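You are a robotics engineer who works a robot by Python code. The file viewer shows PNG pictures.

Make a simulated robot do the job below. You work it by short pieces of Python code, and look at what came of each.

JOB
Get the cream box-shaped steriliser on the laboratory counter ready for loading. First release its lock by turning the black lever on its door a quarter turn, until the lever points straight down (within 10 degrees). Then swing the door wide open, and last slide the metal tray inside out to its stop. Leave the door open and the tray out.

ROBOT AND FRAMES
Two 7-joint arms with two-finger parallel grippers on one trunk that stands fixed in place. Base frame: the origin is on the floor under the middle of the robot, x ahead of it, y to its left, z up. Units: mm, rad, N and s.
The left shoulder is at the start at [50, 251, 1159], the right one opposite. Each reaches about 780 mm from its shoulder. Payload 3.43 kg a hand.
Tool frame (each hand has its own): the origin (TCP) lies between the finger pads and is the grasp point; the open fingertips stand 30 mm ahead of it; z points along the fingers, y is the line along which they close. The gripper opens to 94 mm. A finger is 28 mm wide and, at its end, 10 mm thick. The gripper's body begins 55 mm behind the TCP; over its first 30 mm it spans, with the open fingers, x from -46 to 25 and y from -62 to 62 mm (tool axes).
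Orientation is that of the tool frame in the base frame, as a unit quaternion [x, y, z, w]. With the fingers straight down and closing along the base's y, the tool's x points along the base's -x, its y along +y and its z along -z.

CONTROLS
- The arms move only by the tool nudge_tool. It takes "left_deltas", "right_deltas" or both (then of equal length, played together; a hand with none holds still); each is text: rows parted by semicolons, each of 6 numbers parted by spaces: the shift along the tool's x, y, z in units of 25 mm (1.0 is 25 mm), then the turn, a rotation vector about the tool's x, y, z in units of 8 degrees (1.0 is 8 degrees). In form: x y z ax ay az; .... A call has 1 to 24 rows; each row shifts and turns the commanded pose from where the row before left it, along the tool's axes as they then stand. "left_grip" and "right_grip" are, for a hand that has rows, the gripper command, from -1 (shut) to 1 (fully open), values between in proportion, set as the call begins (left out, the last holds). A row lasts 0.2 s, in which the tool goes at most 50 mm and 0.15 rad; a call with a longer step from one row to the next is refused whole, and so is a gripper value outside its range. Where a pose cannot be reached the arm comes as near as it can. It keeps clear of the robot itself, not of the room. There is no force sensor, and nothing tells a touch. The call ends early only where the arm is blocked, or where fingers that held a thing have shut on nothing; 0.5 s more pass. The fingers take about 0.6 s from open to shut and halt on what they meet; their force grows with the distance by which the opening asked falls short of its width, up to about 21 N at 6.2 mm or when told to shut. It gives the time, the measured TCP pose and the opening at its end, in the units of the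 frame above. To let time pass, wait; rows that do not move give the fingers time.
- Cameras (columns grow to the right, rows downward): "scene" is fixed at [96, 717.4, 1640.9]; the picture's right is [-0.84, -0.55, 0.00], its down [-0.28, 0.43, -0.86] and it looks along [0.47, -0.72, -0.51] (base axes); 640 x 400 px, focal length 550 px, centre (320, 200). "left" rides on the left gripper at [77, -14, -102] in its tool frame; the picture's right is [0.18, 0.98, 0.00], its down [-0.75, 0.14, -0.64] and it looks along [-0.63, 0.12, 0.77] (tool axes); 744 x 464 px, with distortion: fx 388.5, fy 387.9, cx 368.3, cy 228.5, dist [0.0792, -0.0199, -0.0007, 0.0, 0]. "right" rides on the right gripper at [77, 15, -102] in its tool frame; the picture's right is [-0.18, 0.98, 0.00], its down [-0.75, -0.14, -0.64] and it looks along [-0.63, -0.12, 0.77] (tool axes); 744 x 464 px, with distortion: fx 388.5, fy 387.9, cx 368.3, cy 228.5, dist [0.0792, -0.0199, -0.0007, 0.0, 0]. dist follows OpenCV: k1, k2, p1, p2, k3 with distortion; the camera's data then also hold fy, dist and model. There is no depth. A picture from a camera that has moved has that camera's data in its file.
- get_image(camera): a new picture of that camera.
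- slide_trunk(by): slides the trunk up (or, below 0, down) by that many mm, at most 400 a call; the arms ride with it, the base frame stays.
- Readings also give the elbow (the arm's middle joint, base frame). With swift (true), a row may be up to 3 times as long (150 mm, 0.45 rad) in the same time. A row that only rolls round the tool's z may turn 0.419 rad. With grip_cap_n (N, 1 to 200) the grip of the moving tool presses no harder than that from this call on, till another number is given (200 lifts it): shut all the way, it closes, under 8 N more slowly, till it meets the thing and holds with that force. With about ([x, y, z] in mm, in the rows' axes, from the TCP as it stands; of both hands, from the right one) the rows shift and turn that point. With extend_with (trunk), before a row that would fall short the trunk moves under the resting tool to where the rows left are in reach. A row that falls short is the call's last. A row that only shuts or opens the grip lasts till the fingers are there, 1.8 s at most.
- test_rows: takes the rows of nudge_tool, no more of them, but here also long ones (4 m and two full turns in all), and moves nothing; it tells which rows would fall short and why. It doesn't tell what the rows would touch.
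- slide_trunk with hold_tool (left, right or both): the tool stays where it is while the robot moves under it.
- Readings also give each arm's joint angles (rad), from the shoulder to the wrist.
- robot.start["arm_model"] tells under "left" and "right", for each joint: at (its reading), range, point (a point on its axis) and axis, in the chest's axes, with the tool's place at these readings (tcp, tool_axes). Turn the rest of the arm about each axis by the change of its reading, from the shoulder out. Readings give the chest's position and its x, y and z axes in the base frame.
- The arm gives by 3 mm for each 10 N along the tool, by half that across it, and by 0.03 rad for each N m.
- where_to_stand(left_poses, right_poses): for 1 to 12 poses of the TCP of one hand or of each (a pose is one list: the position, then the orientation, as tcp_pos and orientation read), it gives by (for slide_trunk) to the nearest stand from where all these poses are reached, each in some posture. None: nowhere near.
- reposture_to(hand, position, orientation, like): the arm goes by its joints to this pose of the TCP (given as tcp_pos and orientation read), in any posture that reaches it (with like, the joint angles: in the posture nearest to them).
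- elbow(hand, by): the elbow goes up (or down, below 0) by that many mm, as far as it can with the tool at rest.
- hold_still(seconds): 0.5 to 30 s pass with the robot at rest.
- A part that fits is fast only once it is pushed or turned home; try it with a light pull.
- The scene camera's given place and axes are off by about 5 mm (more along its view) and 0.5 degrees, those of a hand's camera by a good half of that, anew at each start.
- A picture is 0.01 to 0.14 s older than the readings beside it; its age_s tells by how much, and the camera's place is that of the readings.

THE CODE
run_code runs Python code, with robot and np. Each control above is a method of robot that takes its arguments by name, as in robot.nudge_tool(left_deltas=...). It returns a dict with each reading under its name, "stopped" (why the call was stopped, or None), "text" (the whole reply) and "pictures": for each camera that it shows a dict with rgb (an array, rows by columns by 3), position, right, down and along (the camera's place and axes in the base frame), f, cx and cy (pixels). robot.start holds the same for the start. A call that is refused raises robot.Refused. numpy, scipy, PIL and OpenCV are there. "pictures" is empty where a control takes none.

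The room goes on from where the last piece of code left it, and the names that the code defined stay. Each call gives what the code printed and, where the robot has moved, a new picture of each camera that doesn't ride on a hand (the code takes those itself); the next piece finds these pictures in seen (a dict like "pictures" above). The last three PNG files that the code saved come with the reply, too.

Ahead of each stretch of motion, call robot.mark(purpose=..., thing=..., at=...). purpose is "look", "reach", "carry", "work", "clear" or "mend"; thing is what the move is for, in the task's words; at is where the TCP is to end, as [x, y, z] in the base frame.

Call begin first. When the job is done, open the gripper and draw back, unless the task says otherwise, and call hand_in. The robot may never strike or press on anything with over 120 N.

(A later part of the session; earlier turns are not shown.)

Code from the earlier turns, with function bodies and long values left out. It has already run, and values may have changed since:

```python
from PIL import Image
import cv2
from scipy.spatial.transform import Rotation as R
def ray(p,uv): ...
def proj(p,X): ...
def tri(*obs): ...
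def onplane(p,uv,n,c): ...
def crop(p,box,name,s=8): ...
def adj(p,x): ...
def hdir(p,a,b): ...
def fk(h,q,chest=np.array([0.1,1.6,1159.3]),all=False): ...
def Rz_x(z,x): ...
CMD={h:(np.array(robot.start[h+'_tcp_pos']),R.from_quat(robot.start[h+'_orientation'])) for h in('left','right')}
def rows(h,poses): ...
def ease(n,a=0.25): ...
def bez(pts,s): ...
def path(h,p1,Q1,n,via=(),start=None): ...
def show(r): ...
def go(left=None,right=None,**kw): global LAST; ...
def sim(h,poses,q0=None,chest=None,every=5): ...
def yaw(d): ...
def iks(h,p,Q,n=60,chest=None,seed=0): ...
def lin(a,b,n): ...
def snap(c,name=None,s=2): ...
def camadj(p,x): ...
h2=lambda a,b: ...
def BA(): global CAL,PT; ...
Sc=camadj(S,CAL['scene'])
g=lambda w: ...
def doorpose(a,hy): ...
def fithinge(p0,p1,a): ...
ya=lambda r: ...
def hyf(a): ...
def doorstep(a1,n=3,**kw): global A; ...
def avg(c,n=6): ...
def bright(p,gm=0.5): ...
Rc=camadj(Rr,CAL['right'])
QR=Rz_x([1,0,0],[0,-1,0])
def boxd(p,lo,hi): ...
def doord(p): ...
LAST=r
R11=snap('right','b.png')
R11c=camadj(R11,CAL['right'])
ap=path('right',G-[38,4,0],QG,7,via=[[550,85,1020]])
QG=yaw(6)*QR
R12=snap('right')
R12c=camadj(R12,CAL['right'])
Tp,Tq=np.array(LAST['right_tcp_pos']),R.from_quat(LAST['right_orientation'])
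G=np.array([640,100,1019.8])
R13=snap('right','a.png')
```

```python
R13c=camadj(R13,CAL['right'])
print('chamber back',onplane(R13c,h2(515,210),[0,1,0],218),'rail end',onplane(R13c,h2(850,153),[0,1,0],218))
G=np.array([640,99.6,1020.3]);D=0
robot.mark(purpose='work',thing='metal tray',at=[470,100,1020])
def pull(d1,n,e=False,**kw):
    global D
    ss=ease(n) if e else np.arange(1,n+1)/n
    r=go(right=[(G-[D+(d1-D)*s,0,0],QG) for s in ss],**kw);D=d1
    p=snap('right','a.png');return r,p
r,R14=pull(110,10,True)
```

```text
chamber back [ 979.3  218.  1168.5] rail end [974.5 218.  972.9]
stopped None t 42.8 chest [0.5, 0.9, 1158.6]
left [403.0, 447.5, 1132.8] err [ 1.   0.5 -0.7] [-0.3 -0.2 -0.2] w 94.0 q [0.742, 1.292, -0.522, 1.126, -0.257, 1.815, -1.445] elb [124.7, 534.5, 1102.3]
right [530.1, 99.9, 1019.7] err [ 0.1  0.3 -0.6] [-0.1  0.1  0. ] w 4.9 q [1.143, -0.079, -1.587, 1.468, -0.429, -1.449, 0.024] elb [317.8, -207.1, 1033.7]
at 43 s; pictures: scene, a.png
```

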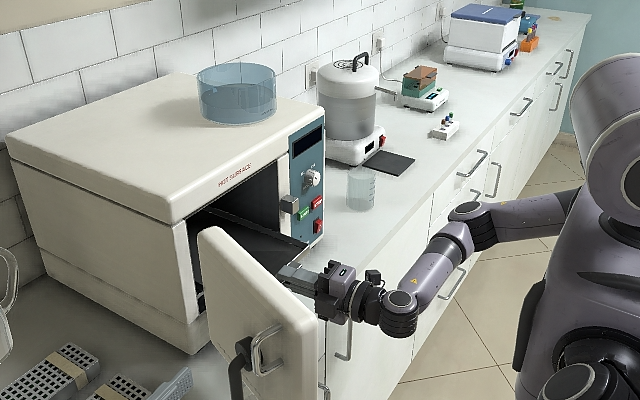

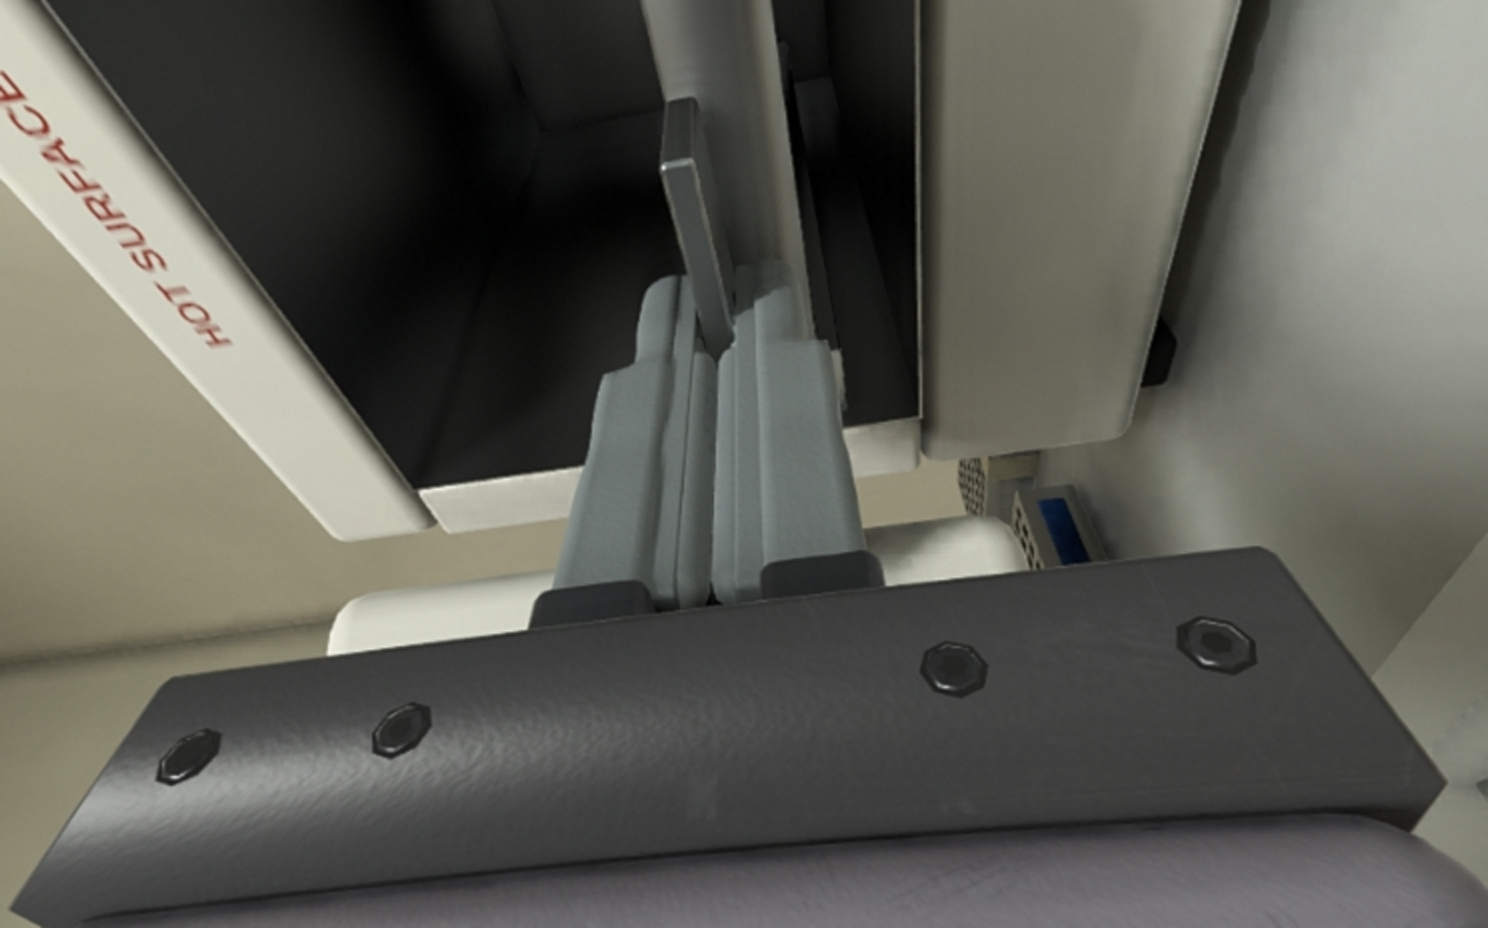

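```python
tpl=cv2.cvtColor(R14['rgb'],cv2.COLOR_RGB2GRAY)[44:95,328:354]
def slip(p):
    m=cv2.matchTemplate(cv2.cvtColor(p['rgb'],cv2.COLOR_RGB2GRAY)[0:115,315:370],tpl,cv2.TM_CCOEFF_NORMED)
    _,v,_,l=cv2.minMaxLoc(m);return l[1]-44,round(v,2)
while D<245:
    r=robot.nudge_tool(right_deltas=rows('right',[(G-[D+8,0,0],QG),(G-[D+16,0,0],QG)]),grip_cap_n=14)
    D+=16;CMD['right']=(G-[D,0,0],QG);LAST=r
    e=np.array(r['right_tcp_pos'])-CMD['right'][0]
    p=r['pictures'].get('right') or snap('right');s=slip(p)
    print(D,e.round(1),r['right_width'],s,r['stopped'],r['time_s'])
    if e[0]>3 or abs(s[0])>2 or r['stopped']:break
R15=snap('right','a.png');show(r)
```

```text
126 [0.9 0.2 0.3] 4.9 (0, 0.99) None 43.8
142 [-0.2  0.5  0.3] 4.9 (0, 0.98) None 44.8
158 [0.8 0.6 0.9] 4.9 (0, 0.99) None 45.6
174 [ 0.9 -0.7  0.4] 4.9 (0, 0.98) None 46.5
190 [ 0.2 -0.1  0.9] 4.9 (0, 0.96) None 47.2
206 [6.1 0.5 0.5] 5.0 (0, 0.94) None 47.9
stopped None t 47.9 chest [0.1, 1.1, 1160.4]
left [403.9, 446.1, 1131.9] err [ 1.9 -0.9 -1.6] [-0.2 -0.1 -0.2] w 94.0 q [0.74, 1.29, -0.522, 1.126, -0.257, 1.815, -1.449] elb [125.3, 535.1, 1104.6]
right [440.1, 100.1, 1020.8] err [6.1 0.5 0.5] [-0.1  0.1  0. ] w 5.0 q [1.086, -0.094, -1.669, 1.733, -0.49, -1.737, -0.033] elb [308.0, -200.6, 1019.2]
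at 48 s; pictures: scene, a.png
```

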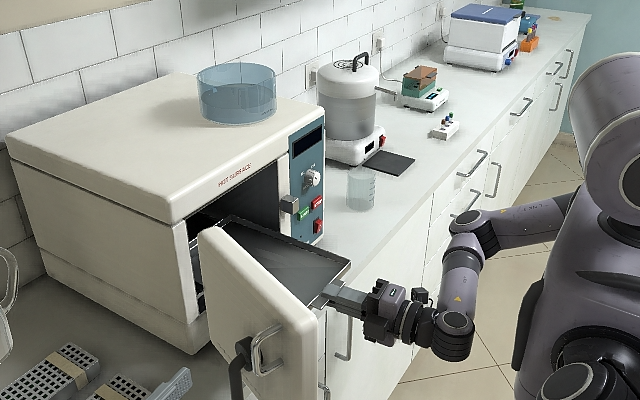

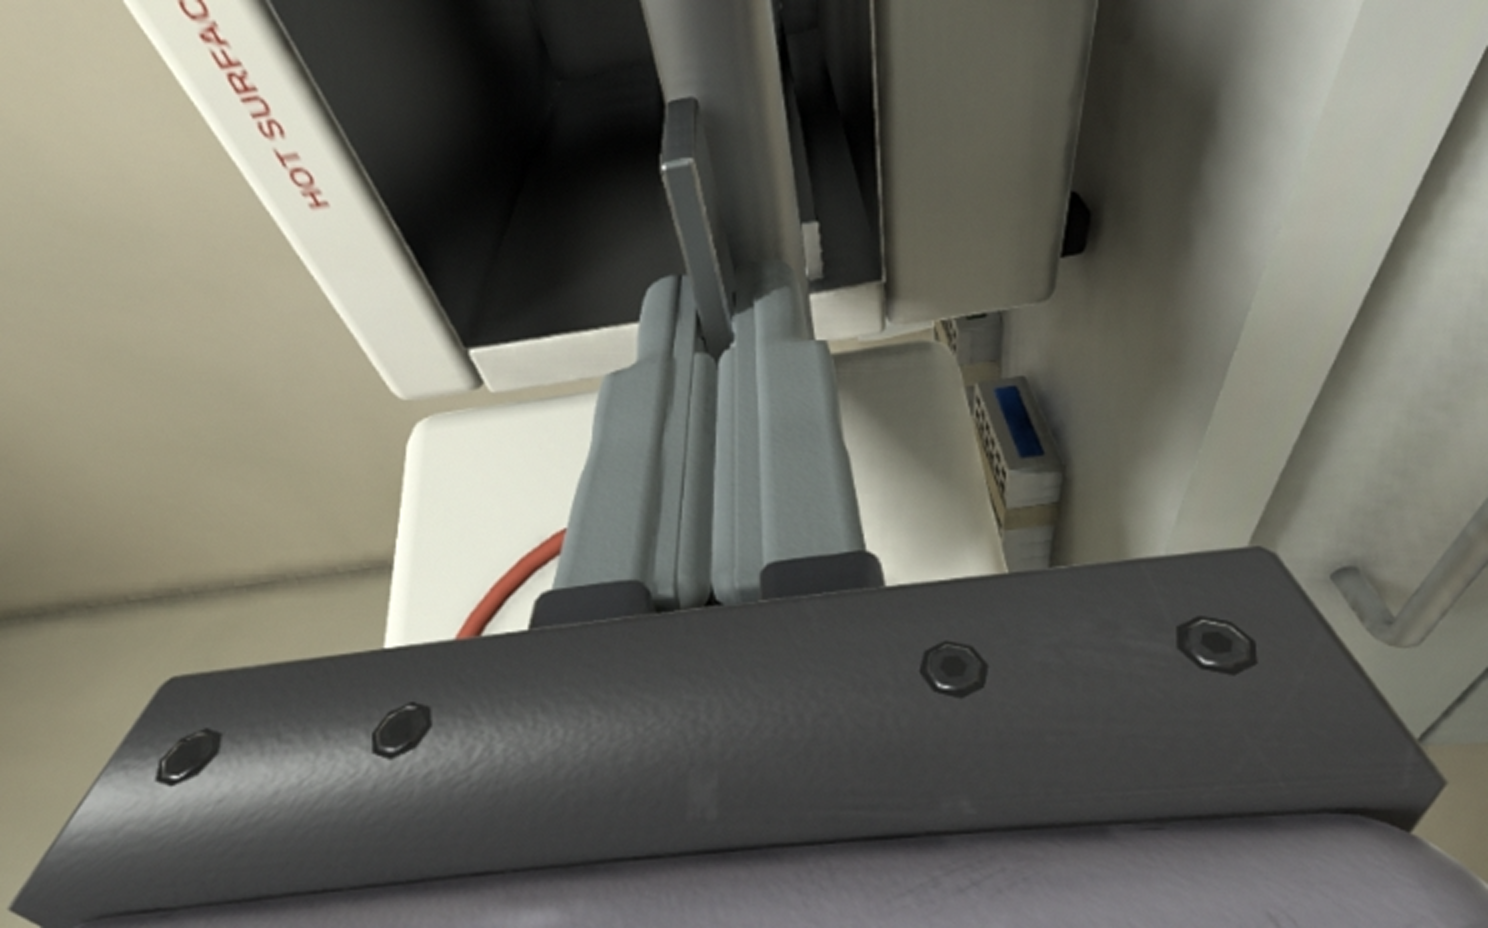

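```python
pe=np.array([390,10,1030.])
rp=path('right',pe,yaw(25)*QR,7,via=[[390,92,1021]])
t=robot.test_rows(right_deltas=rows('right',rp))['text'];print(t)
if t.startswith('every'):
    robot.mark(purpose='clear',thing='metal tray',at=pe.tolist())
    S15=snap('scene')
    r=go(right=[CMD['right']],right_grip=1,grip_cap_n=200)
    r=go(right=rp)
    S16=snap('scene');crop(S15,(180,190,380,400),'c.png',4);crop(S16,(180,190,380,400),'d.png',4)
    Image.fromarray(np.hstack([np.array(Image.open('c.png')),np.array(Image.open('d.png'))])).save('c.png')
    R16=snap('right','a.png');L16=snap('left','b.png')
```

```text
every row is in reach
stopped None t 49.7 chest [-0.0, 0.6, 1159.8]
left [403.2, 446.7, 1133.5] err [ 1.2 -0.3  0. ] [-0.3 -0.3 -0.3] w 94.0 q [0.74, 1.292, -0.522, 1.126, -0.257, 1.815, -1.449] elb [125.3, 535.1, 1104.6]
right [433.8, 99.8, 1020.4] err [-0.2  0.2  0.1] [-0.1  0.2  0.1] w 94.1 q [1.08, -0.096, -1.674, 1.744, -0.496, -1.751, -0.035] elb [309.1, -202.4, 1018.9]
stopped None t 51.6 chest [-0.8, 0.1, 1159.5]
left [403.2, 446.5, 1133.5] err [ 1.2 -0.5  0. ] [-0.2 -0.2 -0.3] w 94.0 q [0.742, 1.292, -0.522, 1.126, -0.257, 1.815, -1.447] elb [121.5, 534.0, 1101.7]
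right [389.8, 9.3, 1029.8] err [-0.2 -0.7 -0.2] [-0.   0.2 -0. ] w 94.1 q [1.169, 0.387, -1.785, 2.295, -0.517, -1.513, 0.016] elb [307.8, -347.0, 1045.0]
at 52 s; pictures: scene, c.png, a.png, b.png
```

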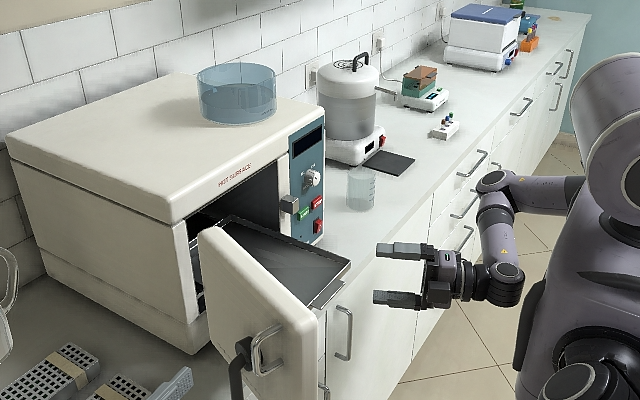

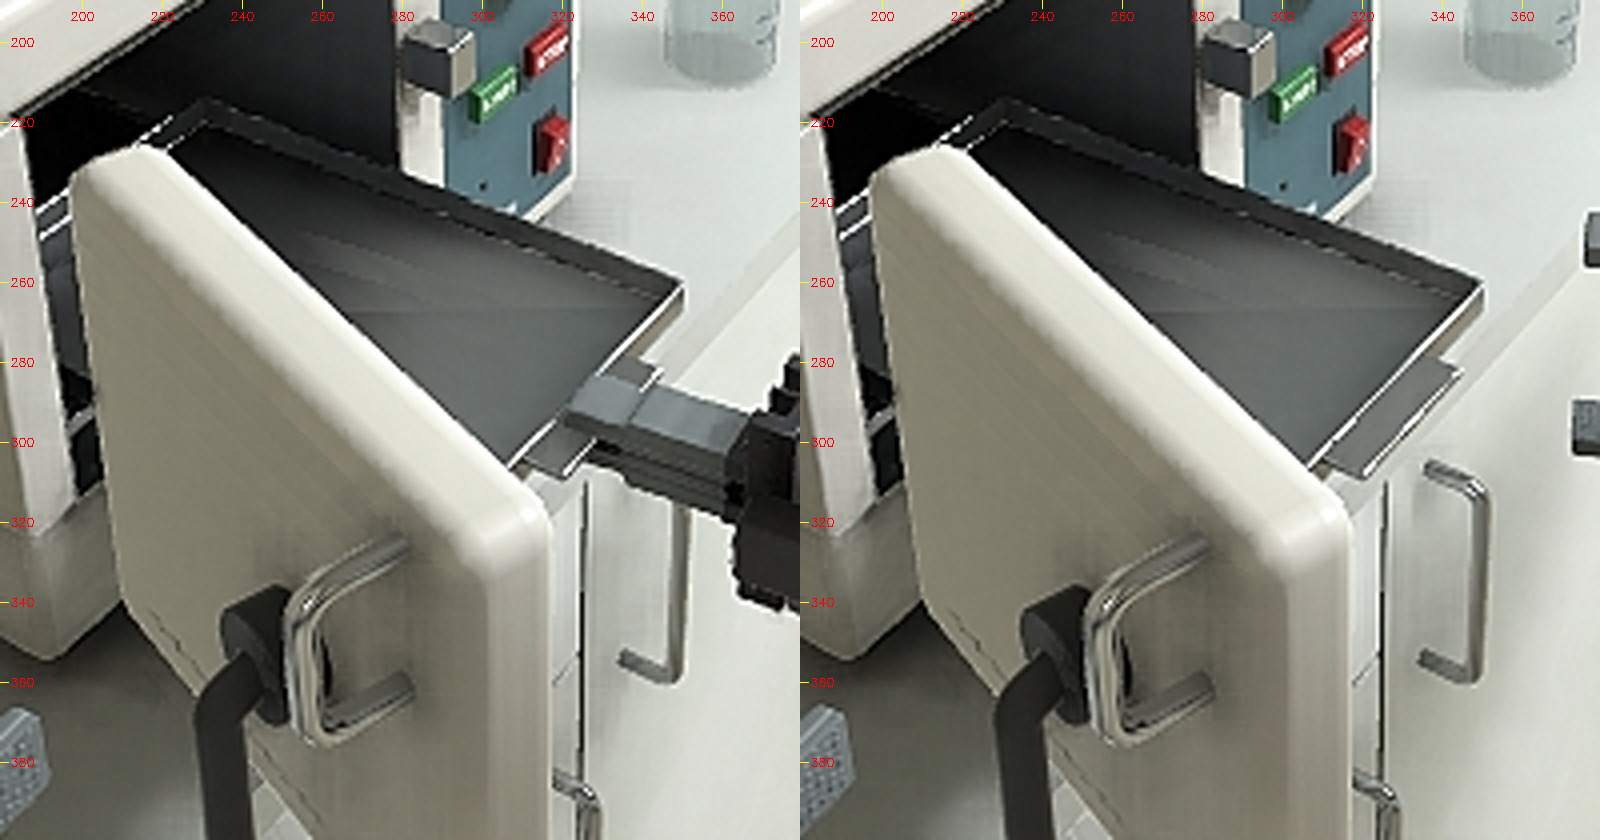

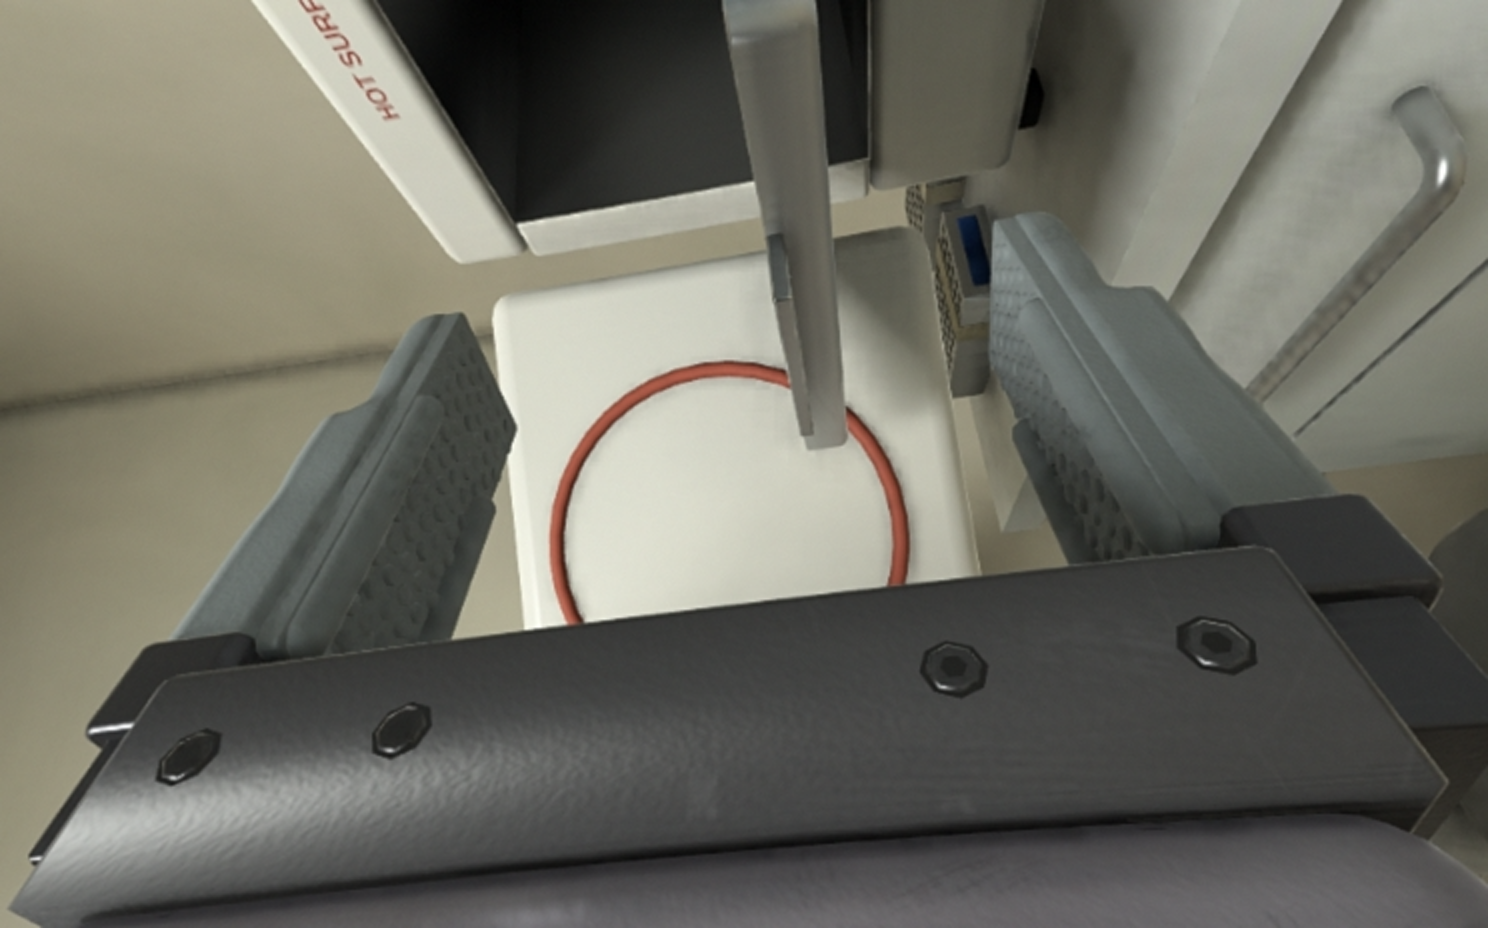

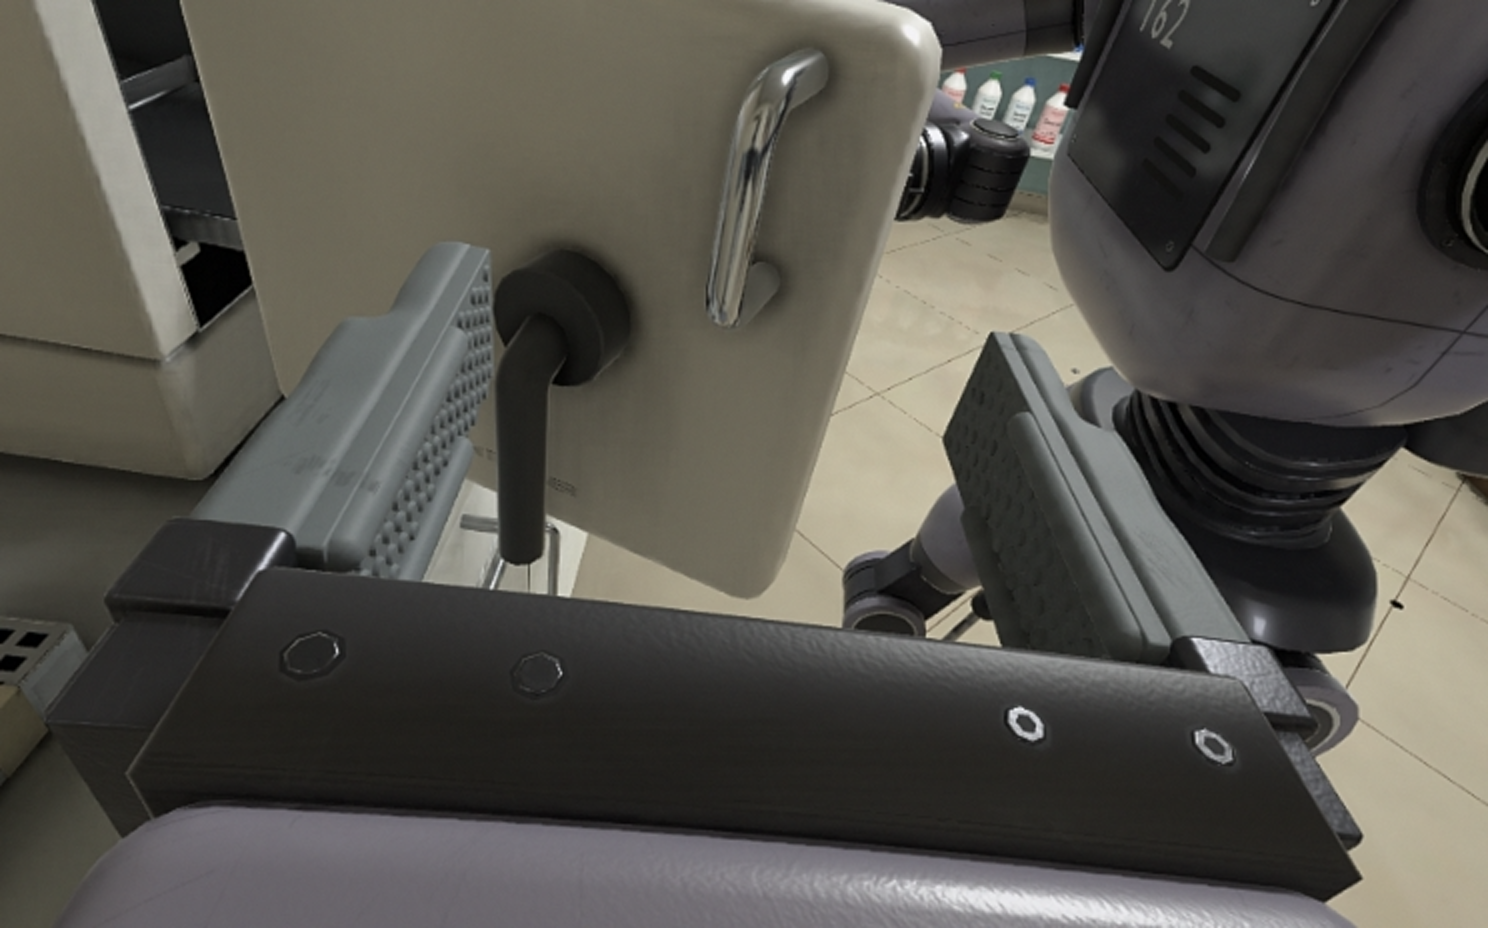

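```python
L16c=camadj(L16,CAL['left']);H=np.array([608,244,0.]);n=yaw(-110).apply([1,0,0]);c=n@H-38
a,b=[yaw(110).apply(onplane(L16c,h2(*uv),n,c)-H)+H for uv in[(522.5,400),(522,552)]]
print(a.round(1),b.round(1),'lever off vertical deg',np.degrees(np.arctan2(b[1]-a[1],a[2]-b[2])).round(1))
print('tray corner',onplane(Sc,(350,261),[0,0,1],1021))
```

```text
[ 570.    83.3 1049. ] [570.   83.2 972.1] lever off vertical deg -0.1
tray corner [ 475.7    4.3 1021. ]
at 52 s; pictures: none, as the robot has not moved
```

Request:
hand_in()

```text
Handed in.
```

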